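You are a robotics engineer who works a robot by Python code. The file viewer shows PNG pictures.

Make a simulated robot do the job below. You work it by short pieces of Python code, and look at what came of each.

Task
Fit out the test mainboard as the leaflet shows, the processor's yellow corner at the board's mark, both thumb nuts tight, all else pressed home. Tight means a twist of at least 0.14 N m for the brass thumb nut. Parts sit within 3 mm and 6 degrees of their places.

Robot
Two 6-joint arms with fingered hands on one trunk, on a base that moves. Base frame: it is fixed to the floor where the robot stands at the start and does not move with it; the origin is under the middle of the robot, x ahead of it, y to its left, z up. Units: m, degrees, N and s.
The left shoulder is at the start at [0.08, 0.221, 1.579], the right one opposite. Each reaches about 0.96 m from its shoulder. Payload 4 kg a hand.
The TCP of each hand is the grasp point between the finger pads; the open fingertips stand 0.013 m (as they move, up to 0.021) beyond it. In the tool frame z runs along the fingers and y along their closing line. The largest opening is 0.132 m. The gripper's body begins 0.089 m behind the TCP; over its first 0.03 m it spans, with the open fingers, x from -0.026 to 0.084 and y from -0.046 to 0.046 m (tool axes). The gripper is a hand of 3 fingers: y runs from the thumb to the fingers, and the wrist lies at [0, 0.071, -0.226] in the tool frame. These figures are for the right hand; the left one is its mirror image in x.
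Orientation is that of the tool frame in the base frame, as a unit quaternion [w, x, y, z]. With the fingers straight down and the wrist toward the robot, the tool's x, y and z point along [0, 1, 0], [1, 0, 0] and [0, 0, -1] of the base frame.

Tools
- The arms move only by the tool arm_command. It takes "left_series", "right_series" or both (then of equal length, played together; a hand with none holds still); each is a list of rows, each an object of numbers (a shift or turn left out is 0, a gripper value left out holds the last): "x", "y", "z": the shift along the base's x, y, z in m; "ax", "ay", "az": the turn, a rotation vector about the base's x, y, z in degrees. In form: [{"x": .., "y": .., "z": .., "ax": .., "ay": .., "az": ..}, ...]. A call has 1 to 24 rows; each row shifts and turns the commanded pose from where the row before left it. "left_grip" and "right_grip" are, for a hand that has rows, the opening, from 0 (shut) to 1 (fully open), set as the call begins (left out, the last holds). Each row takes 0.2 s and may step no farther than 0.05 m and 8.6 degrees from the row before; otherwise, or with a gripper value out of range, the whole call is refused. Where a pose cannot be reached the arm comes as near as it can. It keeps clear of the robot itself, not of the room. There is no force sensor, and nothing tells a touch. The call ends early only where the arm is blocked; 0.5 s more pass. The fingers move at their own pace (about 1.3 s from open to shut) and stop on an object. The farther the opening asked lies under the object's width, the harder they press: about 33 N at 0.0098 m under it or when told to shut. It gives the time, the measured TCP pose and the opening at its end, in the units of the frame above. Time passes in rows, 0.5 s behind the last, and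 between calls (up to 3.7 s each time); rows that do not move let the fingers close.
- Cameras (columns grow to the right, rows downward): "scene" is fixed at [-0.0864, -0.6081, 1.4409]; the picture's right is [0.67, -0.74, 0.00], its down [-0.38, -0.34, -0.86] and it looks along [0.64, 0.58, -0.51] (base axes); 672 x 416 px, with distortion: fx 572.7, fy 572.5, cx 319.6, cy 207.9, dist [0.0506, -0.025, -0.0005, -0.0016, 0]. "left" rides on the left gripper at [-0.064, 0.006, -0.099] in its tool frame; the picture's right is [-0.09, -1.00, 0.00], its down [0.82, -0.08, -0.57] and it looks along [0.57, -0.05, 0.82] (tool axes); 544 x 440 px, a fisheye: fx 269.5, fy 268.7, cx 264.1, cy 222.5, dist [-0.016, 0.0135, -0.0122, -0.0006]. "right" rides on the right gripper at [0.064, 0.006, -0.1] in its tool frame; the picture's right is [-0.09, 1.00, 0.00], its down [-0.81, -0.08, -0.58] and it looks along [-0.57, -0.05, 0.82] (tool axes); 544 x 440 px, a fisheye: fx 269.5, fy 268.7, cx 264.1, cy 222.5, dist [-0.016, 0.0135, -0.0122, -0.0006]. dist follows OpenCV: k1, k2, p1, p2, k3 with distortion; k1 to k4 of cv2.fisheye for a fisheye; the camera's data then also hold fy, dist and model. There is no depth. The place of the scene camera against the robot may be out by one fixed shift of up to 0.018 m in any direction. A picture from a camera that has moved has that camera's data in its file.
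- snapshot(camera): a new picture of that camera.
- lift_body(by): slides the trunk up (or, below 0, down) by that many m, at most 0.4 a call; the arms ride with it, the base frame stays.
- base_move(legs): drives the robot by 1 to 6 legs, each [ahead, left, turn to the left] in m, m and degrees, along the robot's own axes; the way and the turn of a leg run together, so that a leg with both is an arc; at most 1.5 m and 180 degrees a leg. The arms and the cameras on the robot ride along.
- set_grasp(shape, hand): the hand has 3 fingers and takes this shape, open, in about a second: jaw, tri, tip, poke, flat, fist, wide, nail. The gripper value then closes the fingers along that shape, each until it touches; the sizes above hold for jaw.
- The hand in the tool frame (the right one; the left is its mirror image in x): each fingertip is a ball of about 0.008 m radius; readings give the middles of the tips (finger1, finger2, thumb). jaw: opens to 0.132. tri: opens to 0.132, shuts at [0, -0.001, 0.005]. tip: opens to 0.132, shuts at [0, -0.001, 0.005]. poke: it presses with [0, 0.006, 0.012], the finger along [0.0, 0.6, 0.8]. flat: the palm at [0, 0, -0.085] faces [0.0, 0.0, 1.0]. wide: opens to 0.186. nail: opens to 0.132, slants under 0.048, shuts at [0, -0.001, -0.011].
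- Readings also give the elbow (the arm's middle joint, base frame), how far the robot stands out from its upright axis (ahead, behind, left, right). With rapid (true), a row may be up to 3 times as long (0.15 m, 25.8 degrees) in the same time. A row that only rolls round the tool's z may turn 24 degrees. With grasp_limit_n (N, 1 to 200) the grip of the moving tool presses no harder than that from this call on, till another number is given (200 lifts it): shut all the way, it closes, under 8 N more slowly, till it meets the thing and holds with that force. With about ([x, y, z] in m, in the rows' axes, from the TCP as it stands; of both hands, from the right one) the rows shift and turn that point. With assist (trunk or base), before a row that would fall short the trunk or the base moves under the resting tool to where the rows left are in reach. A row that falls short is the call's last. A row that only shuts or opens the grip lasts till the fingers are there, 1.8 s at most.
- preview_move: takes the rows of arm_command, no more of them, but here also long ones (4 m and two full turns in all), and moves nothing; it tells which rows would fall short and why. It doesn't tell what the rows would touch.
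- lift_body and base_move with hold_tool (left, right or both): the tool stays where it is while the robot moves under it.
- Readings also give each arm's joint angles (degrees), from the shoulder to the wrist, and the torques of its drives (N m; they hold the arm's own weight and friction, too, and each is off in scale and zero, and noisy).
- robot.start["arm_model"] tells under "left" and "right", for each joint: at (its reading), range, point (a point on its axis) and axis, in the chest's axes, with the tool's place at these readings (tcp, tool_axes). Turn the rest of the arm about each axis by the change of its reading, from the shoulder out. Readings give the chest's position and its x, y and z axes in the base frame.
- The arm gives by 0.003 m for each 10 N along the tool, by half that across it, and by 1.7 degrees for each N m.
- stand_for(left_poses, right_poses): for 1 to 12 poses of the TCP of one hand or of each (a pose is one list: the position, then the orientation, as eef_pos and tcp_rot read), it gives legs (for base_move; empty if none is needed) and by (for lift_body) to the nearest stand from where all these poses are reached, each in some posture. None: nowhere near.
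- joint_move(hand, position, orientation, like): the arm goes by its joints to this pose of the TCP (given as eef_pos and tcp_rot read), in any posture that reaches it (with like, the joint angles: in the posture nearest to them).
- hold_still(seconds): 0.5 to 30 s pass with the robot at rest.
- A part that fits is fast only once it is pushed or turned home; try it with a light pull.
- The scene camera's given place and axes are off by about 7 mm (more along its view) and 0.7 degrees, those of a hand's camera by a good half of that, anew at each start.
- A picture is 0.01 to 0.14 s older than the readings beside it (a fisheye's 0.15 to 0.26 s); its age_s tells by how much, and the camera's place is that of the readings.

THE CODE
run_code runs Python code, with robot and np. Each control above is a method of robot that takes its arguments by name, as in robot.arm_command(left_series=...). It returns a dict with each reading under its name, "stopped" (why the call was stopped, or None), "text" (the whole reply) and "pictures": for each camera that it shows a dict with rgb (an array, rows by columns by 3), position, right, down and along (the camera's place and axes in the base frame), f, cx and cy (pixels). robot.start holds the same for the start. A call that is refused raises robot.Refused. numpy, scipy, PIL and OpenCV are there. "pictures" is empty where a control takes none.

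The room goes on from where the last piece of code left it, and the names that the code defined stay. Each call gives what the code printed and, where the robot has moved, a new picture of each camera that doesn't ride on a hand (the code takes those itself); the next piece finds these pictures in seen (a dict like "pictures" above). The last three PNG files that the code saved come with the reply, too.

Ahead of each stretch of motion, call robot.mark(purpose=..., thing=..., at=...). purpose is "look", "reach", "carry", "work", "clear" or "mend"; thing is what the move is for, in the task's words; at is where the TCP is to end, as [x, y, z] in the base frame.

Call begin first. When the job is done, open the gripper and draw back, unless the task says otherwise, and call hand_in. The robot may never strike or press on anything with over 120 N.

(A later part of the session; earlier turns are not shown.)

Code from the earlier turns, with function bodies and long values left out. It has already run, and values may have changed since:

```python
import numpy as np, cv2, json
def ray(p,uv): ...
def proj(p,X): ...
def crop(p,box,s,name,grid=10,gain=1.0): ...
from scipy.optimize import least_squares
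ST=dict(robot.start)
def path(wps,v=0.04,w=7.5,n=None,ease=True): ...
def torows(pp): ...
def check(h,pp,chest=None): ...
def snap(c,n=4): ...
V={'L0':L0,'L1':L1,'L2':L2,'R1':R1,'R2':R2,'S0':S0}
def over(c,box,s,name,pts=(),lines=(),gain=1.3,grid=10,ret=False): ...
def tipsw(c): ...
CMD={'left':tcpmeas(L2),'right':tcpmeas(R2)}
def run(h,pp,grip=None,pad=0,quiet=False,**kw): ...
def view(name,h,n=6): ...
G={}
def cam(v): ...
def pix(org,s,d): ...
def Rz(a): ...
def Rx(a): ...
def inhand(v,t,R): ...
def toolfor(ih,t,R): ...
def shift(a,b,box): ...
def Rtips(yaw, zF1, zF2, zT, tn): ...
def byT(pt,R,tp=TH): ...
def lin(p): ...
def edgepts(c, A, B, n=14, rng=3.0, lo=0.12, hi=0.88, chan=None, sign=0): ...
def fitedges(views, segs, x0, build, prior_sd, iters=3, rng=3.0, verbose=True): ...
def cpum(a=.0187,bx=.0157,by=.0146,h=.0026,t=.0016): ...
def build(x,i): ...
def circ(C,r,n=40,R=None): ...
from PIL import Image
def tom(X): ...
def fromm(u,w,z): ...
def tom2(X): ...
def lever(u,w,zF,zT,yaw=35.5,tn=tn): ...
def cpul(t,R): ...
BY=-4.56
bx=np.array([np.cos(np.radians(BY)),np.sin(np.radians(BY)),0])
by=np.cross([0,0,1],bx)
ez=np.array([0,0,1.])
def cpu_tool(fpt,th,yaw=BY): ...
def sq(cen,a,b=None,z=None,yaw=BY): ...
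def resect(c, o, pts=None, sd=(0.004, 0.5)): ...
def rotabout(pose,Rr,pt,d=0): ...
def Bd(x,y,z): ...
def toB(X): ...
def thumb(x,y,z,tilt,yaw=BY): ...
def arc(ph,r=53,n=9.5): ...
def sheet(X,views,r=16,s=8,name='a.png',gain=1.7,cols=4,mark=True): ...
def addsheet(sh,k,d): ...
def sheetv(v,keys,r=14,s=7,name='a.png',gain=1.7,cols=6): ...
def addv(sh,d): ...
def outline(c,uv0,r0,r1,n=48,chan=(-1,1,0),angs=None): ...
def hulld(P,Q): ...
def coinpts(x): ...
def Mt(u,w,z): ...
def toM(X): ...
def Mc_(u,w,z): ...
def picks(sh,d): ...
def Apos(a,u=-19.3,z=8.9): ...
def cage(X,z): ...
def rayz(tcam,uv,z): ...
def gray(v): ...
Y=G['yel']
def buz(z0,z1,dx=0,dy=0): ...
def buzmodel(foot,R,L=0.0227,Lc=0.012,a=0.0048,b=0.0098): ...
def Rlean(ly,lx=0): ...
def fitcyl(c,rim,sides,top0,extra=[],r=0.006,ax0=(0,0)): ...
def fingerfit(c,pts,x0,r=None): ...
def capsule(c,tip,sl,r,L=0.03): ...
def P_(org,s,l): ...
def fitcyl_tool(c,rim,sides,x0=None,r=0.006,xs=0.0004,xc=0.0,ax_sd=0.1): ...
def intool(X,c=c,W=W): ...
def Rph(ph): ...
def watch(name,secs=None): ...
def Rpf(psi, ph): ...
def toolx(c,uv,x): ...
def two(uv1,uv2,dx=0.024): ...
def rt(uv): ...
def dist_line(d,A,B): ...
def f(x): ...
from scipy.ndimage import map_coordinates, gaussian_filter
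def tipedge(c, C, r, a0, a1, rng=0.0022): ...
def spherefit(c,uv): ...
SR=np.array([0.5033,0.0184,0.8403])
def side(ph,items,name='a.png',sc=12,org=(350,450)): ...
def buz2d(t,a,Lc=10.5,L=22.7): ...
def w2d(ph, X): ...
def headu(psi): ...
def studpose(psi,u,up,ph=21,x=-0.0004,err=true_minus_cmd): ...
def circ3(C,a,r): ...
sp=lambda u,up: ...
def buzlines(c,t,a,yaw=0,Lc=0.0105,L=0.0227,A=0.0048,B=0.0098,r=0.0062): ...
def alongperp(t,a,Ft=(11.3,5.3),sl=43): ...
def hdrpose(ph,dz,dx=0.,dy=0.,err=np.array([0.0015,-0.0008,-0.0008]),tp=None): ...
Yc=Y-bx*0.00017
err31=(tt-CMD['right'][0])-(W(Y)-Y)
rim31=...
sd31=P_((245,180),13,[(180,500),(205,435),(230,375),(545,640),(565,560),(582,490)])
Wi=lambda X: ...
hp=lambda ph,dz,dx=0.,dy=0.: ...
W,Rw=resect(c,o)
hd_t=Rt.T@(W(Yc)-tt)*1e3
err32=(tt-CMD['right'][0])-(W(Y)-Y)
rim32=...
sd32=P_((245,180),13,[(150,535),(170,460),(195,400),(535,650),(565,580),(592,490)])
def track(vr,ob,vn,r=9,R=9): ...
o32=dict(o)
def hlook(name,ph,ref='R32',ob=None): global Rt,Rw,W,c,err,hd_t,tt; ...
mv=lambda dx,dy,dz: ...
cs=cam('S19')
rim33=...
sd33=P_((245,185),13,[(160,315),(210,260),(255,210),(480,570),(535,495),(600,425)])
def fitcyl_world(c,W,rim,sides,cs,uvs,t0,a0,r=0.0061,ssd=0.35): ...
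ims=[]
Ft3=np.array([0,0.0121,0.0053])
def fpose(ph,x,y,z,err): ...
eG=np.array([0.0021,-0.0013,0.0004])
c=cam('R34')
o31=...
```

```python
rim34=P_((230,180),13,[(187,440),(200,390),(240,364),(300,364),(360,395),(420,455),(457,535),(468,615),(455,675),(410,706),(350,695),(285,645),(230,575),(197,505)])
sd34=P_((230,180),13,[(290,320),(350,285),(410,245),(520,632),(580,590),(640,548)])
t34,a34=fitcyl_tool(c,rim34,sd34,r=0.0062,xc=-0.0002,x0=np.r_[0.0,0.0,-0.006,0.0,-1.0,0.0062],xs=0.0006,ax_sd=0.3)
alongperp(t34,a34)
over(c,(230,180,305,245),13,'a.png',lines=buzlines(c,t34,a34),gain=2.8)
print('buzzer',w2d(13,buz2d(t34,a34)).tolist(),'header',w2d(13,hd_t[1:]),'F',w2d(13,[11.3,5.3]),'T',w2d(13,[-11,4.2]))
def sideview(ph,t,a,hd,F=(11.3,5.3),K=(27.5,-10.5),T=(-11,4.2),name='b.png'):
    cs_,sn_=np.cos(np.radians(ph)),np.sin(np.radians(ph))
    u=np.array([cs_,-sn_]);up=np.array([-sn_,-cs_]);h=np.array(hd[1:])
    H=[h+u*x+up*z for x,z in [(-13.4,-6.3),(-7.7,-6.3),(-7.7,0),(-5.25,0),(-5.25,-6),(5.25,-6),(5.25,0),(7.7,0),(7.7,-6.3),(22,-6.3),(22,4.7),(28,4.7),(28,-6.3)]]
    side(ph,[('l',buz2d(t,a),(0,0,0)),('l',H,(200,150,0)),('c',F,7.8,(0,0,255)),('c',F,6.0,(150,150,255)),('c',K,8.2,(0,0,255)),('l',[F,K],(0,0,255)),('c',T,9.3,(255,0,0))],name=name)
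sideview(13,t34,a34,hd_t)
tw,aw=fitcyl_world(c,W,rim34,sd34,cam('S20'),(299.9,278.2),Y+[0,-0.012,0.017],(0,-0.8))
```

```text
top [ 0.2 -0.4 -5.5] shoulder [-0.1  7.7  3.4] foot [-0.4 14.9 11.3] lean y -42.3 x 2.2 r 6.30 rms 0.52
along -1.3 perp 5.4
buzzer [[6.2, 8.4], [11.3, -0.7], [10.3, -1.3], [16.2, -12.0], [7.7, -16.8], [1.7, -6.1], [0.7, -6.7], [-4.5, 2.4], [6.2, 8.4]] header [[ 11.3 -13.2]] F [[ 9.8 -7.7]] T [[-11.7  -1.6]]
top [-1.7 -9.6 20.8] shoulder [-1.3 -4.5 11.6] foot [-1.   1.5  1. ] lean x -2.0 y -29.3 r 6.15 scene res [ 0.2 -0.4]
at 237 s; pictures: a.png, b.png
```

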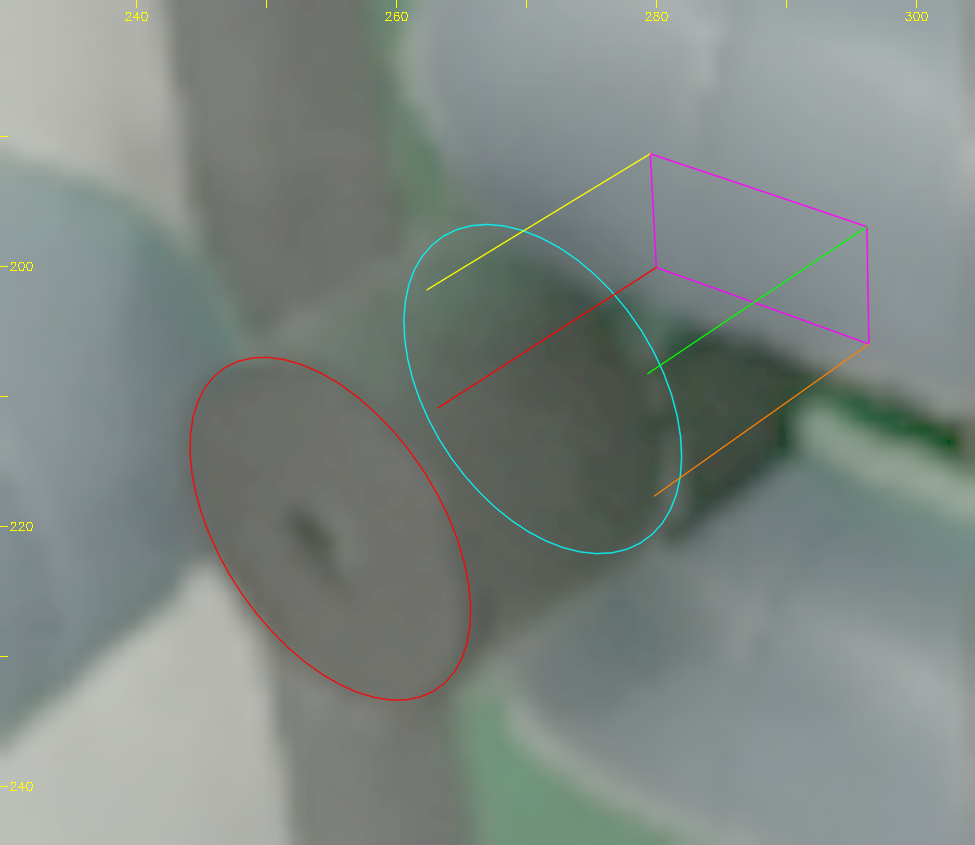

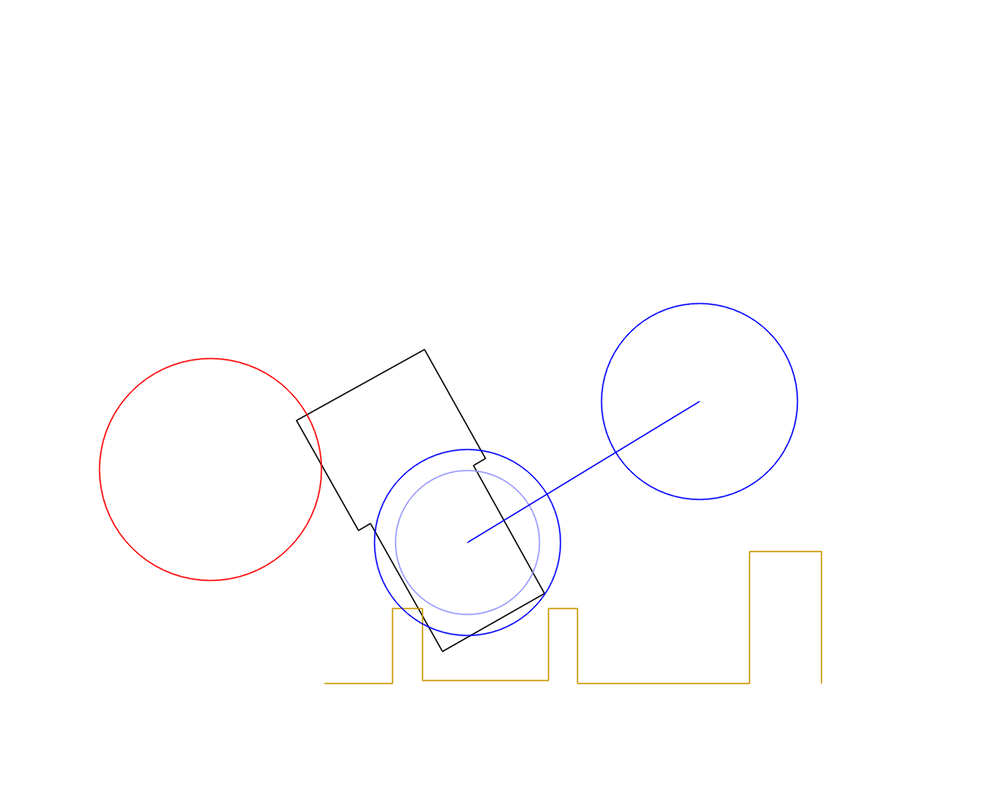

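```python
eS=np.array([0.0021,-0.0014,-0.0012])
sp=lambda u,up,e=None: studpose(90,u/1e3,up/1e3,ph=13,x=-0.0002,err=eS if e is None else e)
hv=sp(24,-16)
robot.mark(purpose='mend',thing='buzzer',at=hv[0].tolist())
a=(CMD['right'][0]+[0,0.0005,0.012],CMD['right'][1]); m=((a[0]*0.75+hv[0]*0.25)*[1,1,0]+[0,0,0.862],Rpf(87,13))
pp=[CMD['right'],mv(0,0.3,4)]+path([mv(0,0.3,4),a,m,sp(27,-20),hv],n=7)[1:]
print(check('right',pp),check('right',[sp(12,0)])); print(robot.preview_move(right_series=torows(pp))['text'][:30])
run('right',pp,pad=3)
print(ST['right_fingertips'])
view('R35','right'); c=cam('R35')
crop(c,(230,180,305,245),13,'a.png',gain=2.4)
sh=sheetv('R35',['hsL','cA','cB','cC','cD','cF','r1f','r2f','r1n','r2n','collar','studL','yel','coin','pp'],name='c.png')
```

```text
([5, 4, 3, 2, 3, 4, 5, 6, 7], array([ -48.,   18.,    0.,   48.,  -34., -107.,  -40.])) ([12], array([ -49.,   23.,    0.,   37.,  -32., -103.,  -35.]))
every row is in reach
right fi
right t239.7 at [ 0.5027 -0.0055  0.8564] err mm [ 1.7 -1.3 -1.1] deg [-0.21 -0.21  0.14] w 0.0069 q [-48.4, 18.5, 0.0, 46.6, -33.9, -106.8, -39.0] tau [-0.86, 9.78, -2.9, 7.45, -0.42, -0.65, 0.28] stopped None
[[0.0115, 0.0109, 0.0048], [-0.0125, 0.0123, 0.0054], [-0.0001, -0.0113, 0.0042]]
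at 240 s; pictures: scene, a.png, c.png
```

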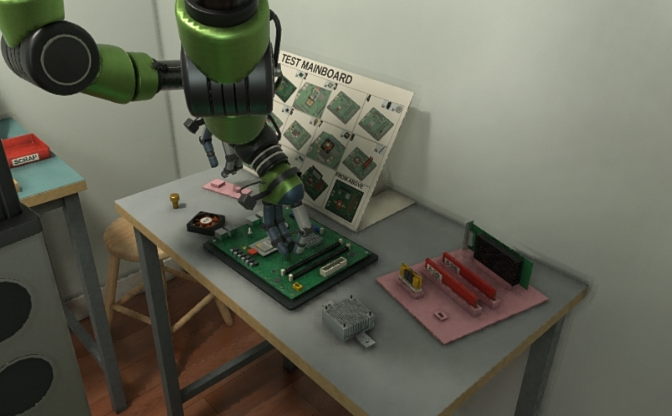

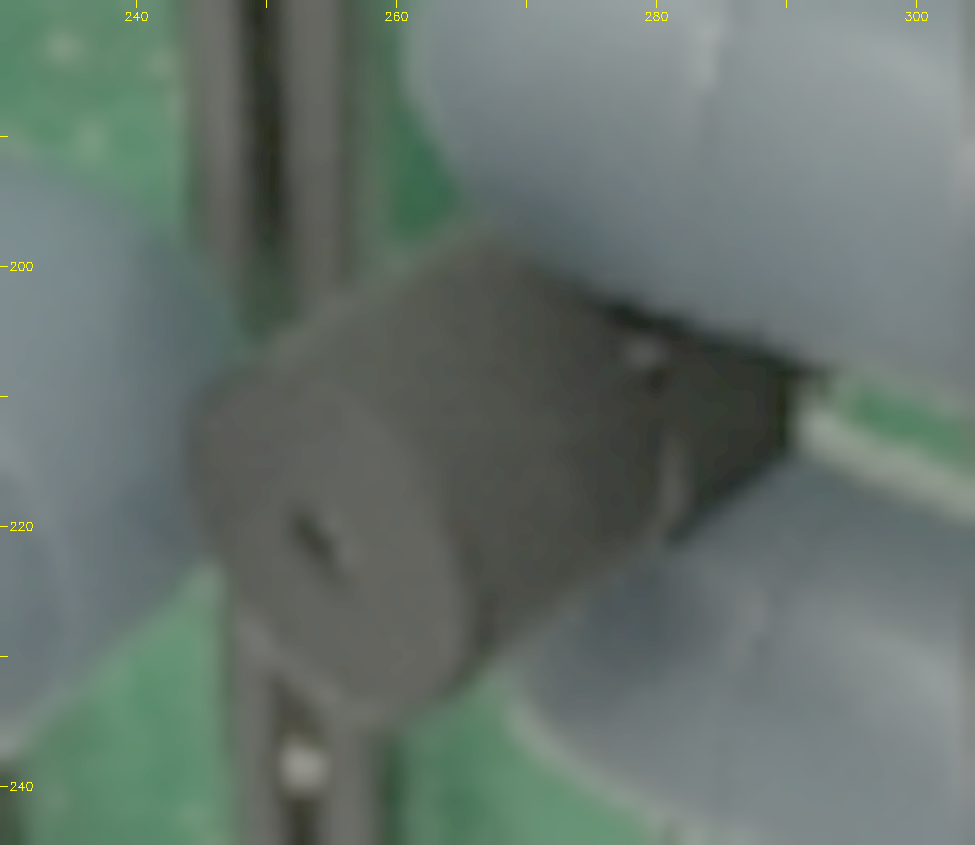

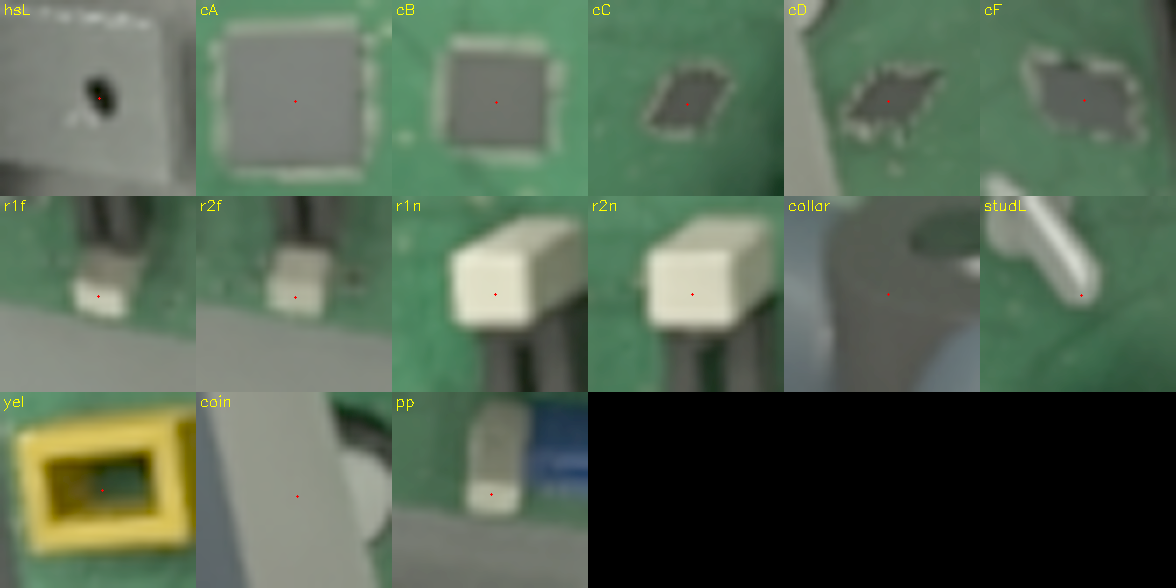

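```python
o=picks(sh,{'hsL':(100,96),'cA':(294,100),'cB':(497,101),'cC':(689,98),'cD':(892,99),'cF':(1086,96),'r1f':(100,301),'r2f':(296,299),'r1n':(492,290),'r2n':(690,289),'yel':(101,486),'pp':(494,497)})
o35=dict(o)
W,Rw=resect(c,o); tt,Rt=c['tcp']
st_t=Rt.T@(W(SR)-tt)*1e3; eS=(tt-CMD['right'][0])-(W(SR)-SR)
print('stud x %.2f'%st_t[0],w2d(13,st_t[1:]),'err',eS*1e3)
def profile(c,W,A,B,n=120,wid=None):
    lin=(c['rgb']/255.)**2.2
    ts=np.linspace(0,1,n);acc=0
    for w in wid:
        uv=proj(c,W(A+w+np.outer(ts,B-A)));acc=acc+np.stack([map_coordinates(lin[...,k],[uv[:,1],uv[:,0]],order=3) for k in range(3)],1)
    return acc/len(wid)
import matplotlib; matplotlib.use('Agg'); import matplotlib.pyplot as plt
fig,ax=plt.subplots(1,2,figsize=(11,5))
s_=np.linspace(-10,10,120)
ax[0].plot(s_,profile(c,W,Y-bx*0.01,Y+bx*0.01,wid=[by*k/1e3 for k in (-2,-1,0,1,2,3)])[:,0]);ax[1].plot(s_,profile(c,W,Y-by*0.01,Y+by*0.01,wid=[bx*k/1e3 for k in (-1,0,1)])[:,0])
for a_ in ax: a_.grid(True,which='both');a_.set_xticks(range(-10,11,1))
plt.savefig('a.png')
```

```text
t [ 0.5027 -0.0049  0.8563] ypr [ 0.13 -0.18 -0.02] sd [0.14 0.17 0.26] [0.12 0.17 0.07] rms px 0.26
world seen shifted by mm [-0.38  0.02 -0.03] {'hsL': [-0.1, 0.3], 'cA': [0.0, -0.3], 'cB': [-0.3, -0.5], 'cC': [0.1, 0.2], 'cD': [0.0, 0.1], 'cF': [-0.2, 0.8], 'r1f': [-0.1, -0.4], 'r2f': [0.0, -0.2], 'r1n': [0.3, 0.1], 'r2n': [0.2, 0.1], 'yel': [0.0, 0.2], 'pp': [-0.0, -0.4]}
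stud x 0.19 [[ 23.4 -16. ]] err [ 2.49199557 -0.70750567 -1.11596017]
Traceback (most recent call last):
  File "code221", line 12, in <module>
    import matplotlib; matplotlib.use('Agg'); import matplotlib.pyplot as plt
    ^^^^^^^^^^^^^^^^^
ModuleNotFoundError: No module named 'matplotlib'
at 240 s; pictures: none, as the robot has not moved
```

```python
def plotp(curves,name='a.png',xr=(-10,10)):
    im=np.full((300*len(curves),1000,3),255,np.uint8)
    for j,y in enumerate(curves):
        for k in range(int(xr[0]),int(xr[1])+1):
            X=int((k-xr[0])/(xr[1]-xr[0])*999);cv2.line(im,(X,300*j),(X,300*j+280),(220,220,220),1);cv2.putText(im,str(k),(X-8,300*j+295),0,.4,(0,0,0),1)
        pts=np.c_[np.linspace(0,999,len(y)),300*j+275-260*y/max(y)].astype(np.int32);cv2.polylines(im,[pts],False,(200,0,0),1,cv2.LINE_AA)
    Image.fromarray(im).save(name)
plotp([profile(c,W,Y-bx*0.01,Y+bx*0.01,wid=[by*k/1e3 for k in (0,1,2,3,4)])[:,0],profile(c,W,Y-by*0.01,Y+by*0.01,wid=[bx*k/1e3 for k in (-1,0,1)])[:,0]])
p=proj(c,W(Y)[None])[0].astype(int)
over(c,(p[0]-22,p[1]-18,p[0]+22,p[1]+18),20,'b.png',lines=[W(np.array(sq(Y,0.0028,0.0055)))],gain=1.2)
```

```text
at 240 s; pictures: a.png, b.png
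```

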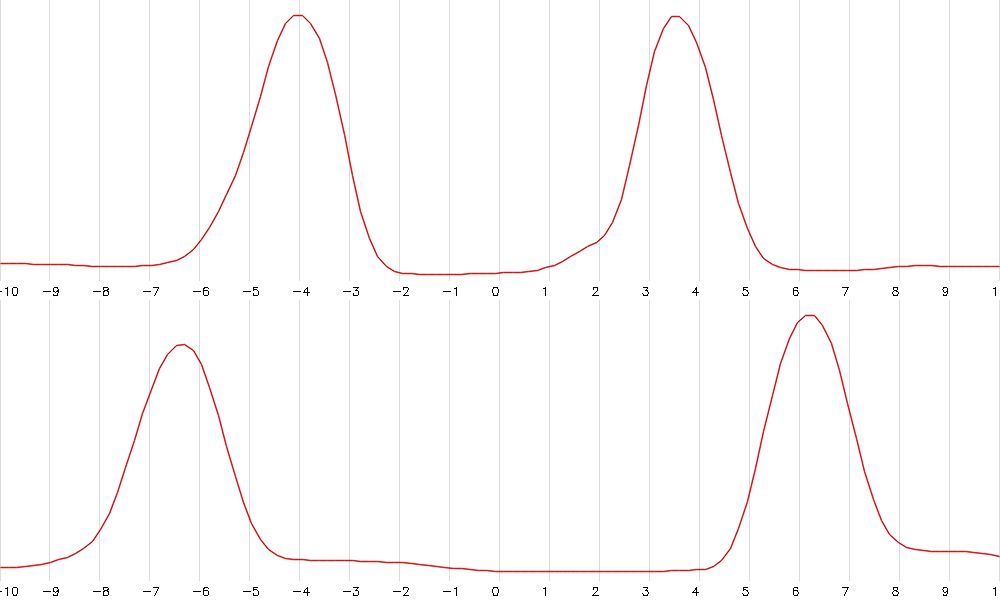

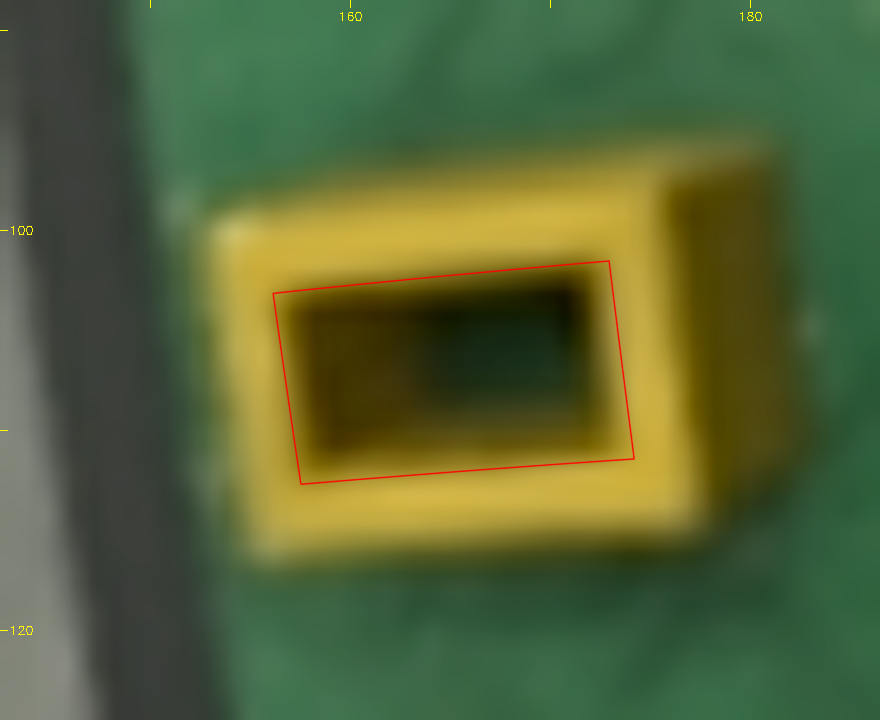

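```python
Yc=Y-bx*0.0002
robot.mark(purpose='mend',thing='buzzer',at=sp(16,0.3)[0].tolist())
run('right',[CMD['right'],sp(24,-9),sp(24,-2),sp(22.5,0.3),sp(20,0.3),sp(18,0.3),sp(16,0.3)],pad=3)
print(ST['right_fingertips'])
view('R36','right'); c=cam('R36')
crop(c,(235,180,310,245),12,'a.png',gain=2.4)
W,Rw=resect(c,track('R35',o35,'R36')); tt,Rt=c['tcp']
st_t=Rt.T@(W(SR)-tt)*1e3; print('stud x %.2f'%st_t[0],w2d(13,st_t[1:]),'err',((tt-CMD['right'][0])-(W(SR)-SR))*1e3)
```

```text
right t241.6 at [0.5029 0.0012 0.8406] err mm [ 2.3 -1.9 -0.5] deg [-0.21 -0.21  0.14] w 0.0065 q [-48.9, 22.3, 0.0, 37.4, -32.8, -102.5, -35.5] tau [-0.67, 10.96, -2.59, 6.69, -0.35, -0.95, 0.28] stopped None
[[0.0115, 0.0109, 0.0048], [-0.0125, 0.0123, 0.0054], [-0.0001, -0.0113, 0.0042]]
t [5.028e-01 6.000e-04 8.406e-01] ypr [ 0.06 -0.17 -0.11] sd [0.11 0.16 0.25] [0.13 0.15 0.08] rms px 0.21
world seen shifted by mm [-0.36 -0.29  0.18] {'hsL': [-0.1, 0.5], 'cA': [0.0, 0.0], 'cB': [-0.2, -0.1], 'cC': [0.5, 0.3], 'r1f': [-0.1, 0.1], 'r2f': [-0.3, -0.2], 'r1n': [0.3, -0.0], 'r2n': [0.2, -0.2], 'yel': [-0.0, 0.2], 'pp': [-0.1, -0.5]}
stud x 0.21 [[17.2  0.1]] err [ 2.93179597 -1.88038759 -0.8026974 ]
at 242 s; pictures: scene, a.png
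```

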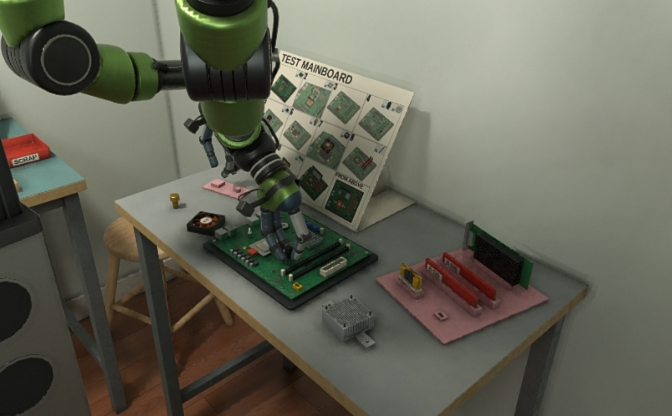

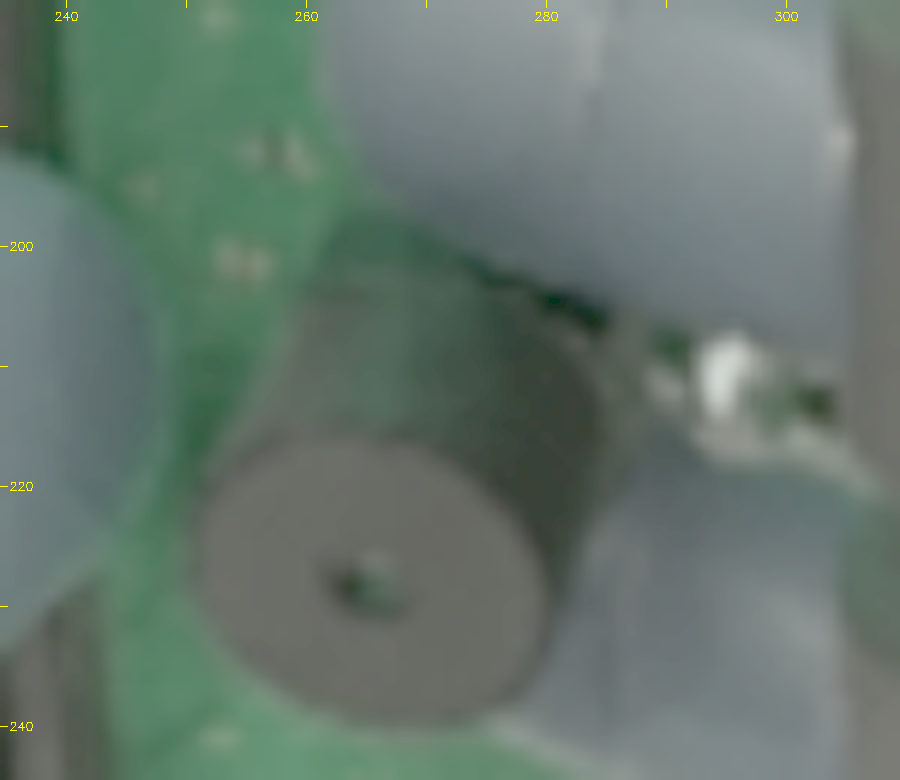

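```python
robot.mark(purpose='mend',thing='buzzer',at=sp(11.5,0.5)[0].tolist())
run('right',[CMD['right'],sp(14.5,0.5),sp(13,0.5),sp(11.5,0.5)],pad=3)
print(ST['right_fingertips'])
view('R37','right'); c=cam('R37')
crop(c,(235,180,310,245),12,'a.png',gain=2.4)
W,Rw=resect(c,track('R35',o35,'R37')); tt,Rt=c['tcp']
st_t=Rt.T@(W(SR)-tt)*1e3; print('stud x %.2f'%st_t[0],w2d(13,st_t[1:]),'err',((tt-CMD['right'][0])-(W(SR)-SR))*1e3)
```

```text
right t242.9 at [0.5041 0.0054 0.84  ] err mm [ 3.5 -2.2 -0.9] deg [-0.21 -0.1   0.13] w 0.0065 q [-49.3, 23.5, 0.0, 35.3, -32.4, -101.9, -34.8] tau [-1.18, 10.88, -2.37, 5.48, -0.3, -0.66, 0.36] stopped None
[[0.0115, 0.0109, 0.0048], [-0.0125, 0.0123, 0.0054], [-0.0001, -0.0113, 0.0042]]
t [0.5038 0.0069 0.8389] ypr [ 0.09 -0.17 -0.08] sd [0.14 0.21 0.27] [0.13 0.17 0.09] rms px 0.28
world seen shifted by mm [ 0.02  0.58 -0.5 ] {'hsL': [-0.0, 0.4], 'cC': [0.5, 0.2], 'cF': [-0.4, 0.7], 'r1f': [0.1, -0.2], 'r2f': [-0.4, -0.5], 'r1n': [0.1, 0.0], 'r2n': [0.1, -0.2], 'yel': [-0.0, 0.2], 'pp': [-0.0, -0.4]}
stud x 0.49 [[12.6  0.4]] err [ 3.19716184 -1.83002707 -0.99094388]
at 243 s; pictures: scene, a.png
```

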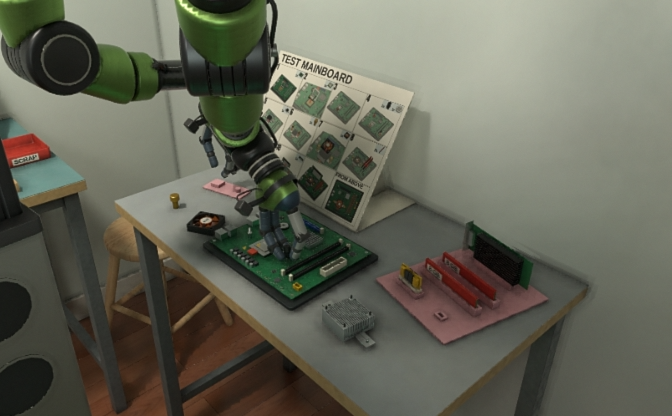

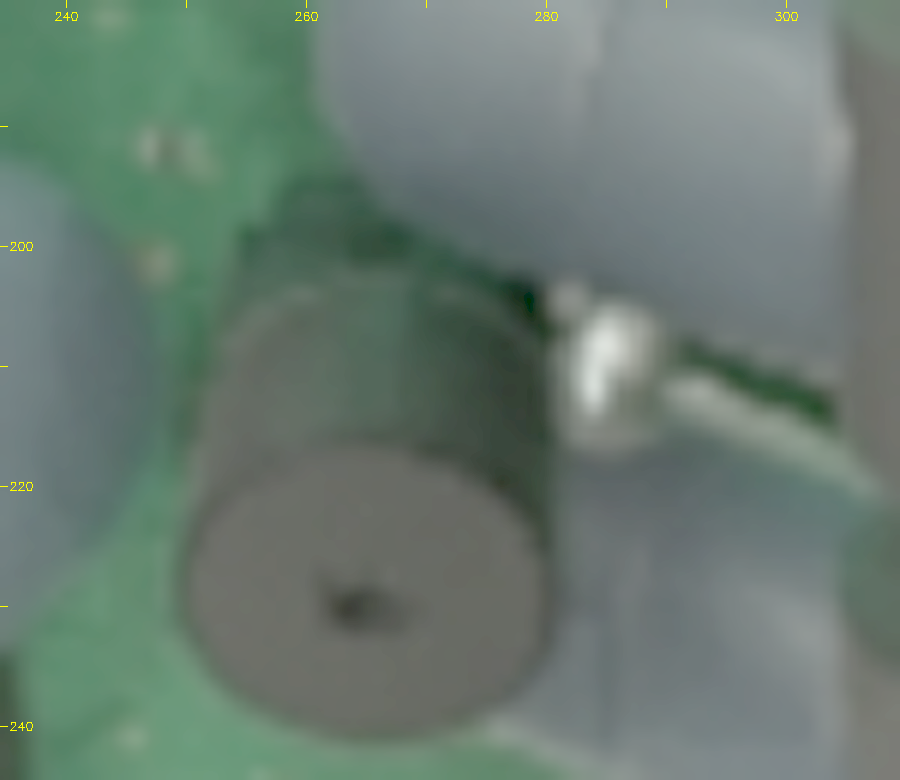

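```python
rim37=P_((235,180),12,[(184,590),(196,530),(240,477),(305,448),(375,442),(445,455),(505,495),(542,550),(550,610),(530,675),(480,720),(400,742),(320,735),(250,700),(202,648)])
sd37=P_((235,180),12,[(190,470),(202,410),(215,360),(552,540),(555,470),(553,410)])
t37,a37=fitcyl_tool(c,rim37,sd37,r=0.0061,xc=0.0,x0=np.r_[0,0.004,-0.012,0,-0.1,0.0062],xs=0.0005,ax_sd=0.3)
def buzlines2(c,t,a,yaw=0,Lc=0.0105,Lh=0.0167,L=0.0227,H=(0.007,0.012),Pg=(0.005,0.010),r=0.0061,tool=True):
    e=np.cross(a,[1,0,0] if tool else bx);e/=np.linalg.norm(e);f=np.cross(e,a)
    g=np.radians(yaw);e,f=e*np.cos(g)+f*np.sin(g),f*np.cos(g)-e*np.sin(g)
    ls=[circ3(t,a,r),circ3(t-Lc*a,a,r)]
    for (A,B),l0,l1 in ((H,Lc,Lh),(Pg,Lh,L)):
        q=np.array([t+sx*A/2*f+sy*B/2*e for sx,sy in ((1,1),(1,-1),(-1,-1),(-1,1),(1,1))])
        ls.append(np.array([q[0]-l1*a,q[0]-l0*a,q[0]-l1*a,q[1]-l1*a,q[1]-l0*a,q[1]-l1*a,q[2]-l1*a,q[2]-l0*a,q[2]-l1*a,q[3]-l1*a,q[3]-l0*a,q[3]-l1*a,q[0]-l1*a]))
    if not tool: return ls
    tt,Rt=c['tcp'];return [tt+(Rt@l.T).T for l in ls]
over(c,(240,182,295,247),15,'a.png',lines=buzlines2(c,t37,a37),gain=2.4)
crop(c,(245,186,290,216),22,'b.png',gain=2.4)
print('buzzer',w2d(13,buz2d(t37,a37)).tolist(),'F',w2d(13,[11.3,5.3]),'T',w2d(13,[-11,4.2]))
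V['S21']=snap('scene',8); G['dv_S21']=G['dv_S0']; cs=cam('S21'); p=proj(cs,SR[None])[0].astype(int)
over(cs,(p[0]-15,p[1]-18,p[0]+20,p[1]+17),26,'c.png',lines=[l-(W(SR)-SR) for l in buzlines2(c,t37,a37)[:1]],gain=2.2)
```

```text
top [  0.2   4.  -12.3] shoulder [ 0.   4.6 -0.3] foot [-0.2  5.2 10.3] lean y -3.1 x 1.0 r 6.15 rms 0.45
buzzer [[12.6, 10.1], [10.8, -0.3], [9.6, -0.1], [7.6, -12.1], [-2.1, -10.4], [-0.0, 1.6], [-1.2, 1.8], [0.6, 12.2], [12.6, 10.1]] F [[ 9.8 -7.7]] T [[-11.7  -1.6]]
at 243 s; pictures: a.png, b.png, c.png
```

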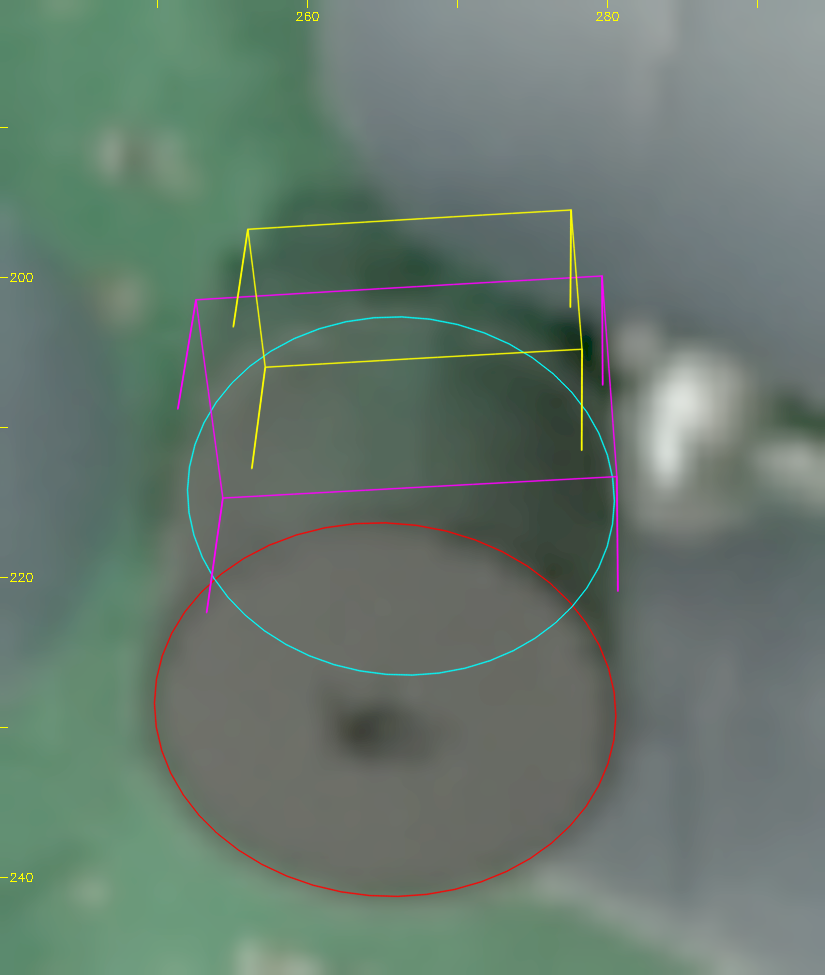

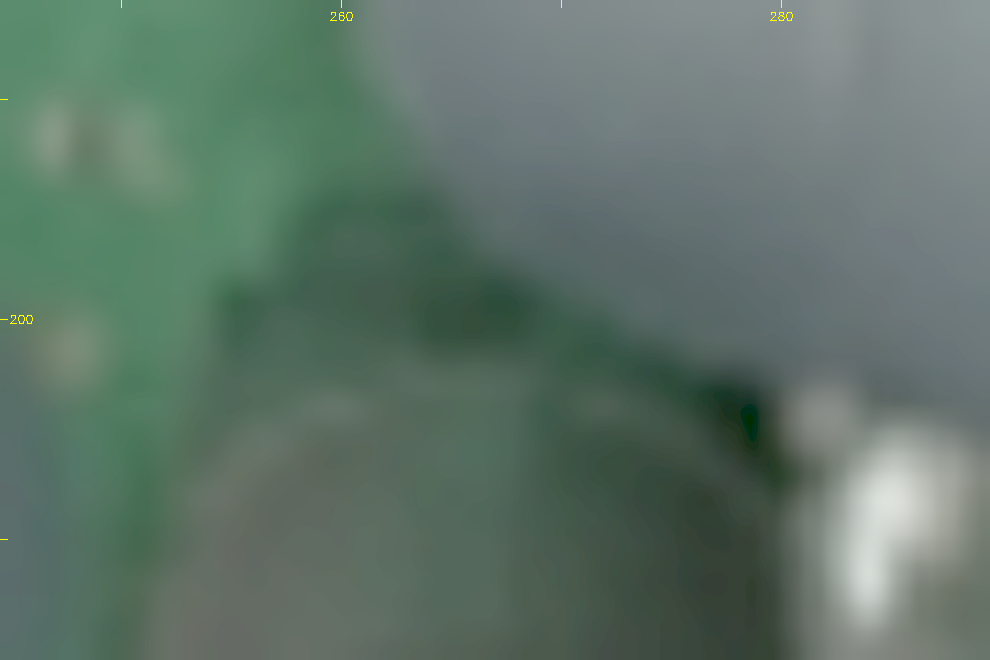

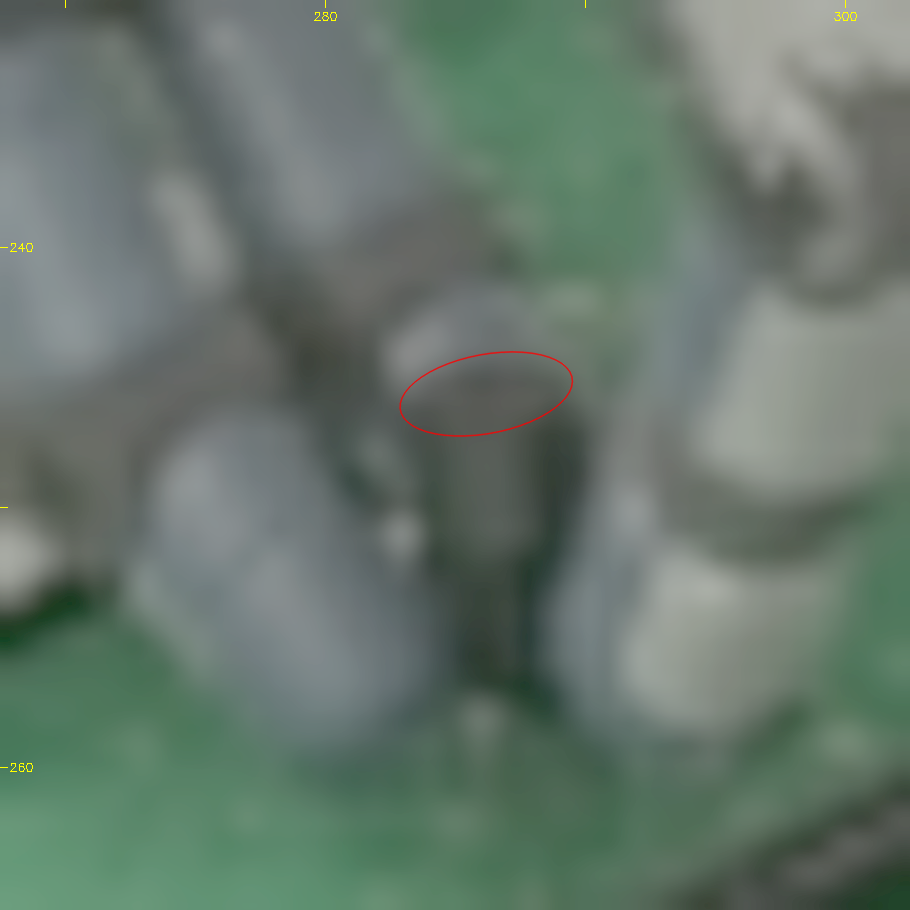

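```python
p0,R0=CMD['right']; piv=np.array([0,0.0102,0.009]); Pw=p0+R0@piv
def pv(ph,du=0,dz=0): R=Rpf(90,ph); return (Pw+headu(90)*du/1e3+ez*dz/1e3-R@piv,R)
robot.mark(purpose='mend',thing='buzzer',at=pv(3,-3.5)[0].tolist())
run('right',[CMD['right'],pv(9,-0.3),pv(5,-0.8),pv(3,-1.8),pv(3,-3.5)],pad=3)
print(ST['right_fingertips'])
view('R38','right'); c=cam('R38')
crop(c,(235,180,310,245),12,'a.png',gain=2.4)
crop(c,(245,182,290,212),22,'b.png',gain=2.4)
```

```text
right t244.5 at [0.503  0.001  0.8389] err mm [ 2.4 -1.3 -0.5] deg [-0.21  0.    0.11] w 0.0065 q [-45.7, 13.5, 0.0, 53.9, -29.2, -99.9, -41.0] tau [-0.92, 9.34, -2.25, 6.81, -0.36, -0.53, 0.45] stopped None
[[0.0115, 0.0109, 0.0048], [-0.0125, 0.0123, 0.0054], [-0.0001, -0.0113, 0.0042]]
at 245 s; pictures: scene, a.png, b.png
```

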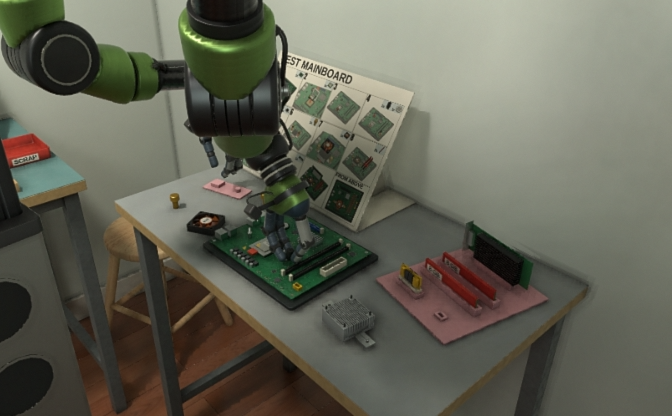

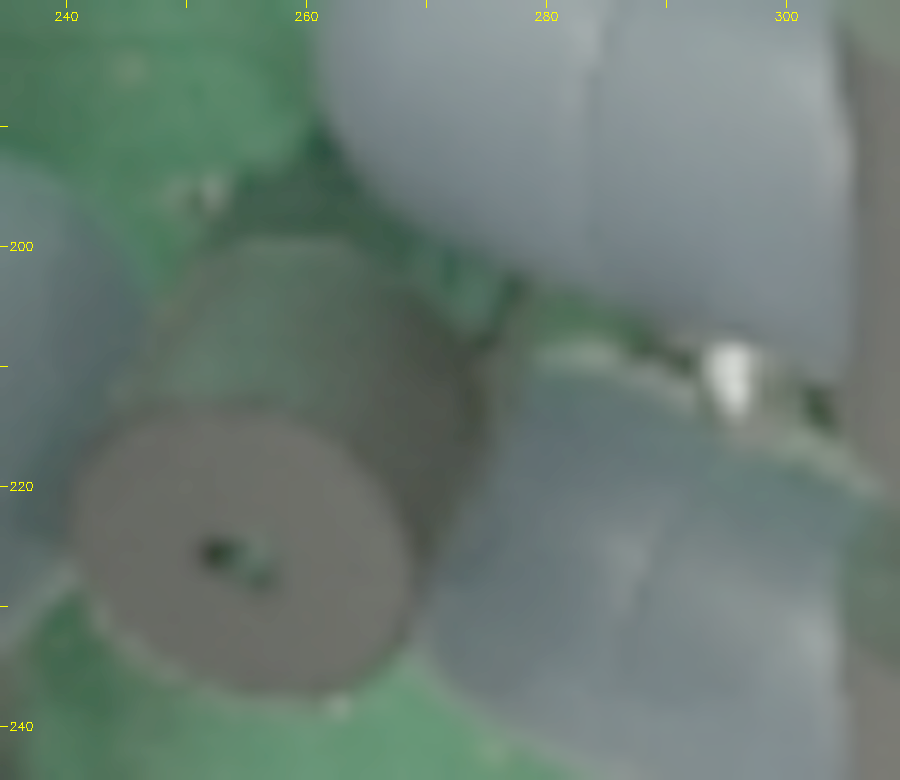

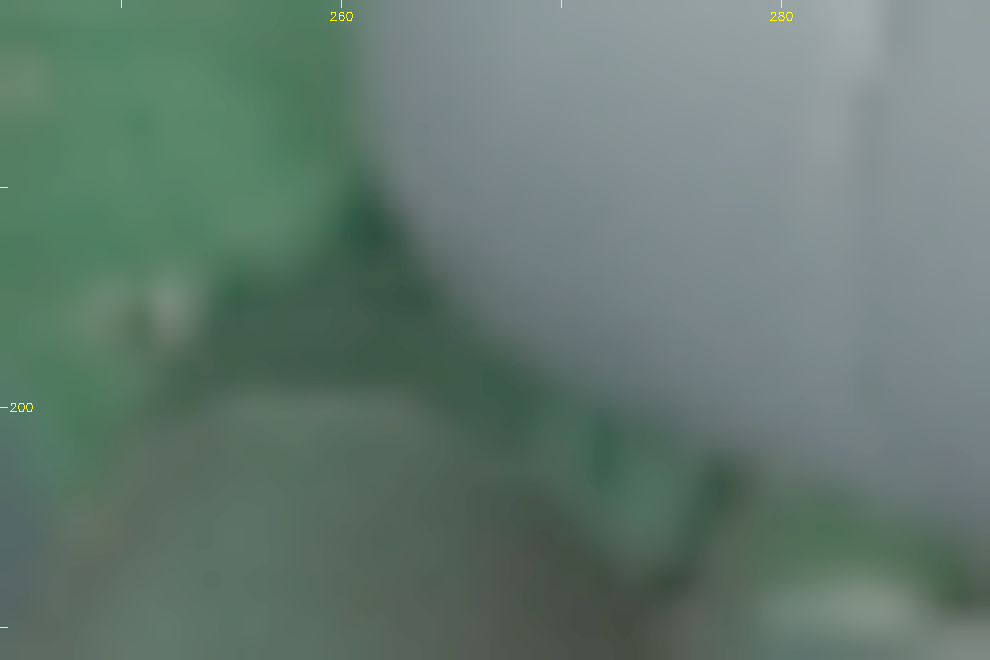

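```python
rim38=P_((235,180),12,[(72,530),(84,478),(120,432),(175,408),(240,406),(310,425),(365,465),(400,515),(413,580),(398,640),(355,685),(285,702),(205,688),(135,650),(90,595)])
sd38=P_((235,180),12,[(115,390),(140,340),(165,298),(445,530),(470,480),(492,430)])
t38,a38=fitcyl_tool(c,rim38,sd38,r=0.0061,xc=0.0,x0=np.r_[0,0.0,-0.010,0,-0.3,0.0062],xs=0.0005,ax_sd=0.3)
over(c,(235,182,290,242),15,'a.png',lines=buzlines2(c,t38,a38),gain=2.4)
print('buzzer',w2d(3,buz2d(t38,a38)).tolist(),'F',w2d(3,[11.3,5.3]),'T',w2d(3,[-11,4.2]))
W,Rw=resect(c,track('R35',o35,'R38')); tt,Rt=c['tcp']
V['S22']=snap('scene',8); G['dv_S22']=G['dv_S0']; cs=cam('S22'); p=proj(cs,SR[None])[0].astype(int)
over(cs,(p[0]-13,p[1]-18,p[0]+22,p[1]+17),26,'c.png',lines=[l-(W(SR)-SR) for l in buzlines2(c,t38,a38)],gain=2.2)
crop(cam('R17'),(240,175,305,230),14,'b.png',gain=2.6)
```

```text
top [ 0.2 -0.3 -9.4] shoulder [0.1 2.6 2.2] foot [-0.1  5.2 12.6] lean y -13.9 x 0.7 r 6.16 rms 0.63
buzzer [[6.2, 10.6], [8.2, 0.3], [7.0, 0.1], [9.3, -11.9], [-0.3, -13.8], [-2.6, -1.8], [-3.8, -2.0], [-5.8, 8.3], [6.2, 10.6]] F [[11.  -5.9]] T [[-11.2  -3.6]]
t [5.030e-01 7.000e-04 8.387e-01] ypr [ 0.03 -0.18 -0.12] sd [0.11 0.16 0.26] [0.14 0.15 0.08] rms px 0.33
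world seen shifted by mm [ 0.32 -0.07 -0.28] {'hsL': [-0.0, 0.5], 'cA': [-0.5, -0.9], 'cB': [-0.2, -0.1], 'cC': [0.3, 0.2], 'r1f': [-0.2, -0.1], 'r2f': [-0.2, 0.0], 'r1n': [0.7, -0.1], 'r2n': [0.8, 0.1], 'yel': [0.1, 0.3], 'pp': [-0.1, -0.2]}
at 245 s; pictures: a.png, c.png, b.png
```

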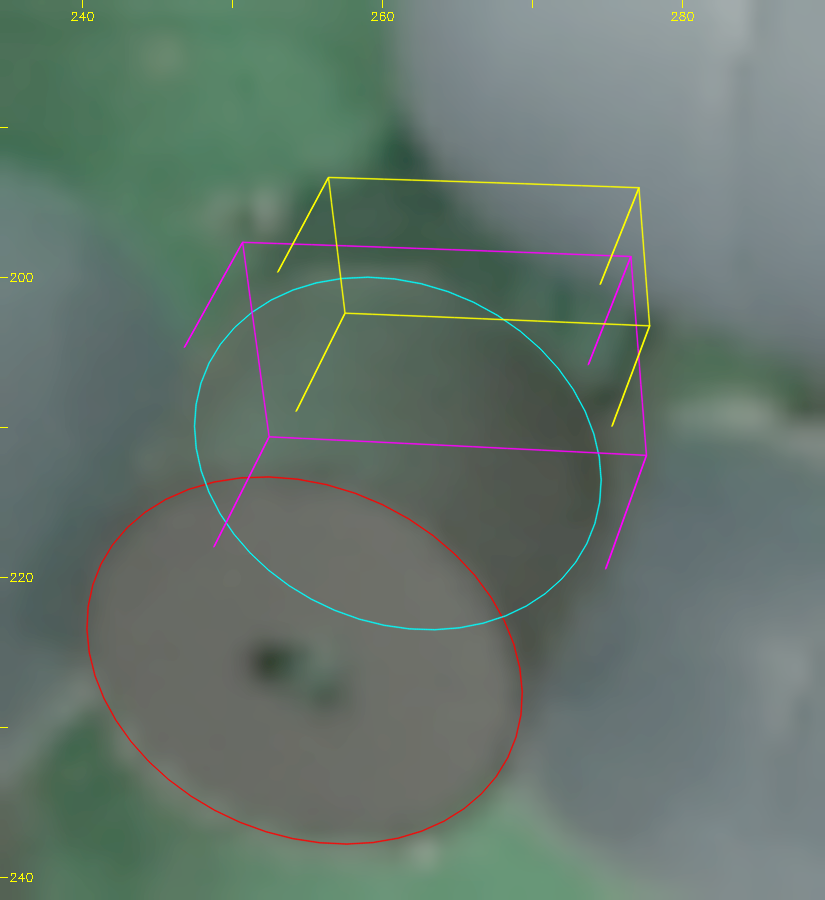

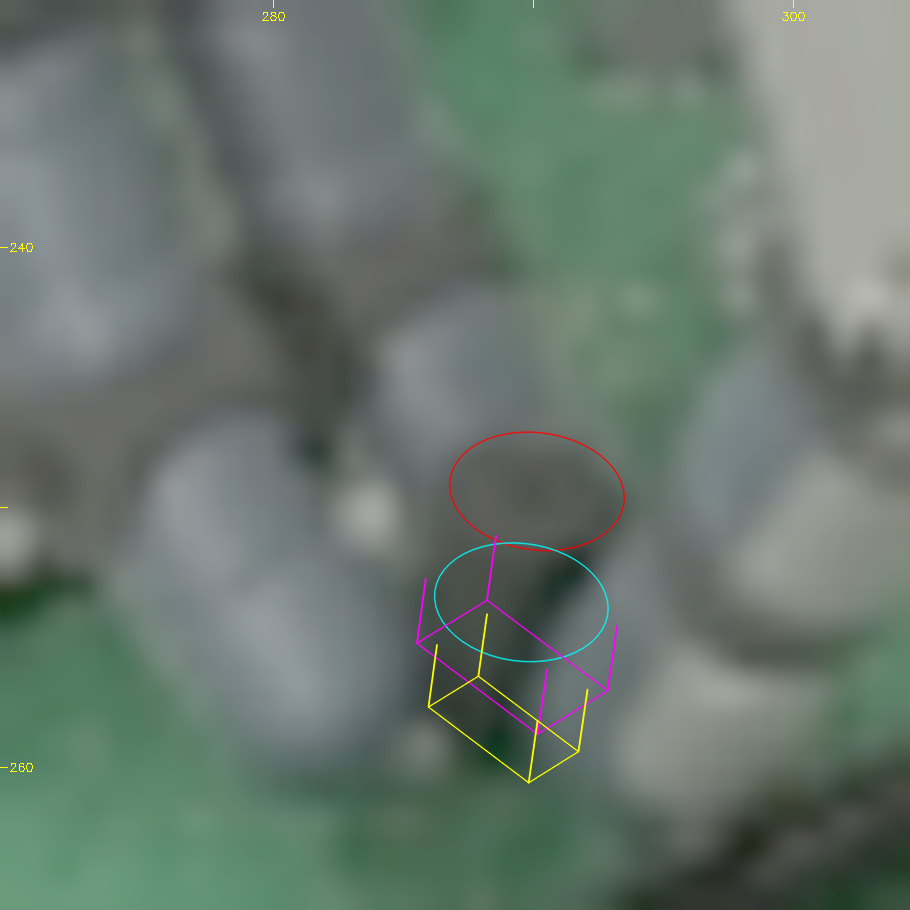

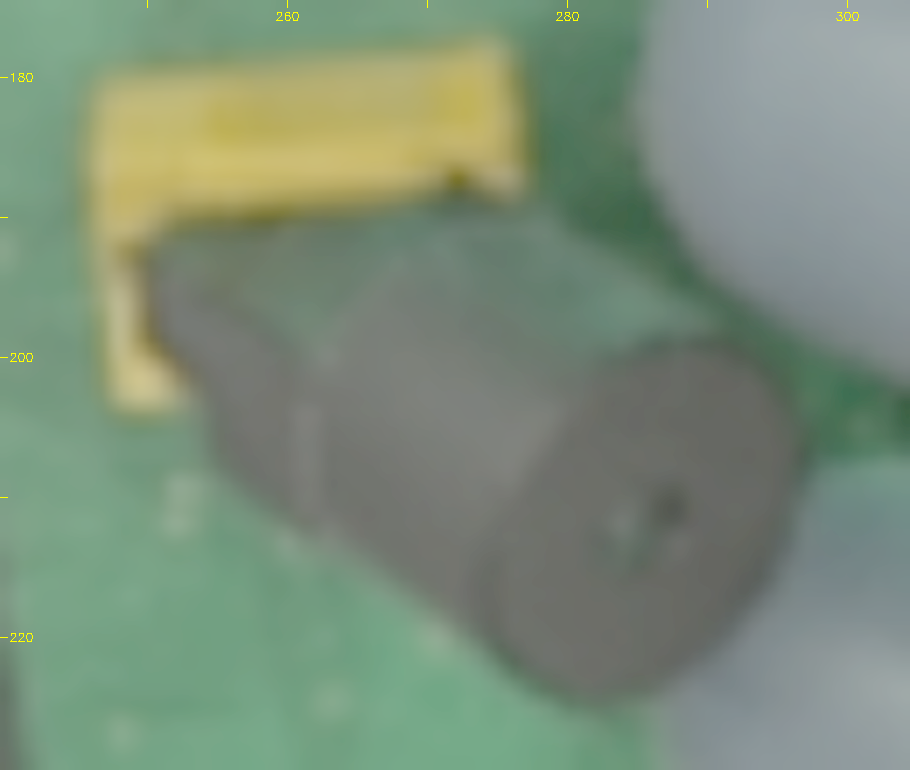

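```python
ims=[]
for v in ['R5','R6','R7','R9']:
    crop(cam(v),(238,175,288,230),10,'_x.png',gain=2.4);im=np.array(Image.open('_x.png'));cv2.putText(im,v,(440,540),0,.7,(255,255,0),2);ims.append(im)
Image.fromarray(np.vstack([np.hstack(ims[:2]),np.hstack(ims[2:])])).save('a.png')
crop(cam('R10'),(238,150,298,210),15,'b.png',gain=2.4)
```

```text
at 245 s; pictures: _x.png, a.png, b.png
```

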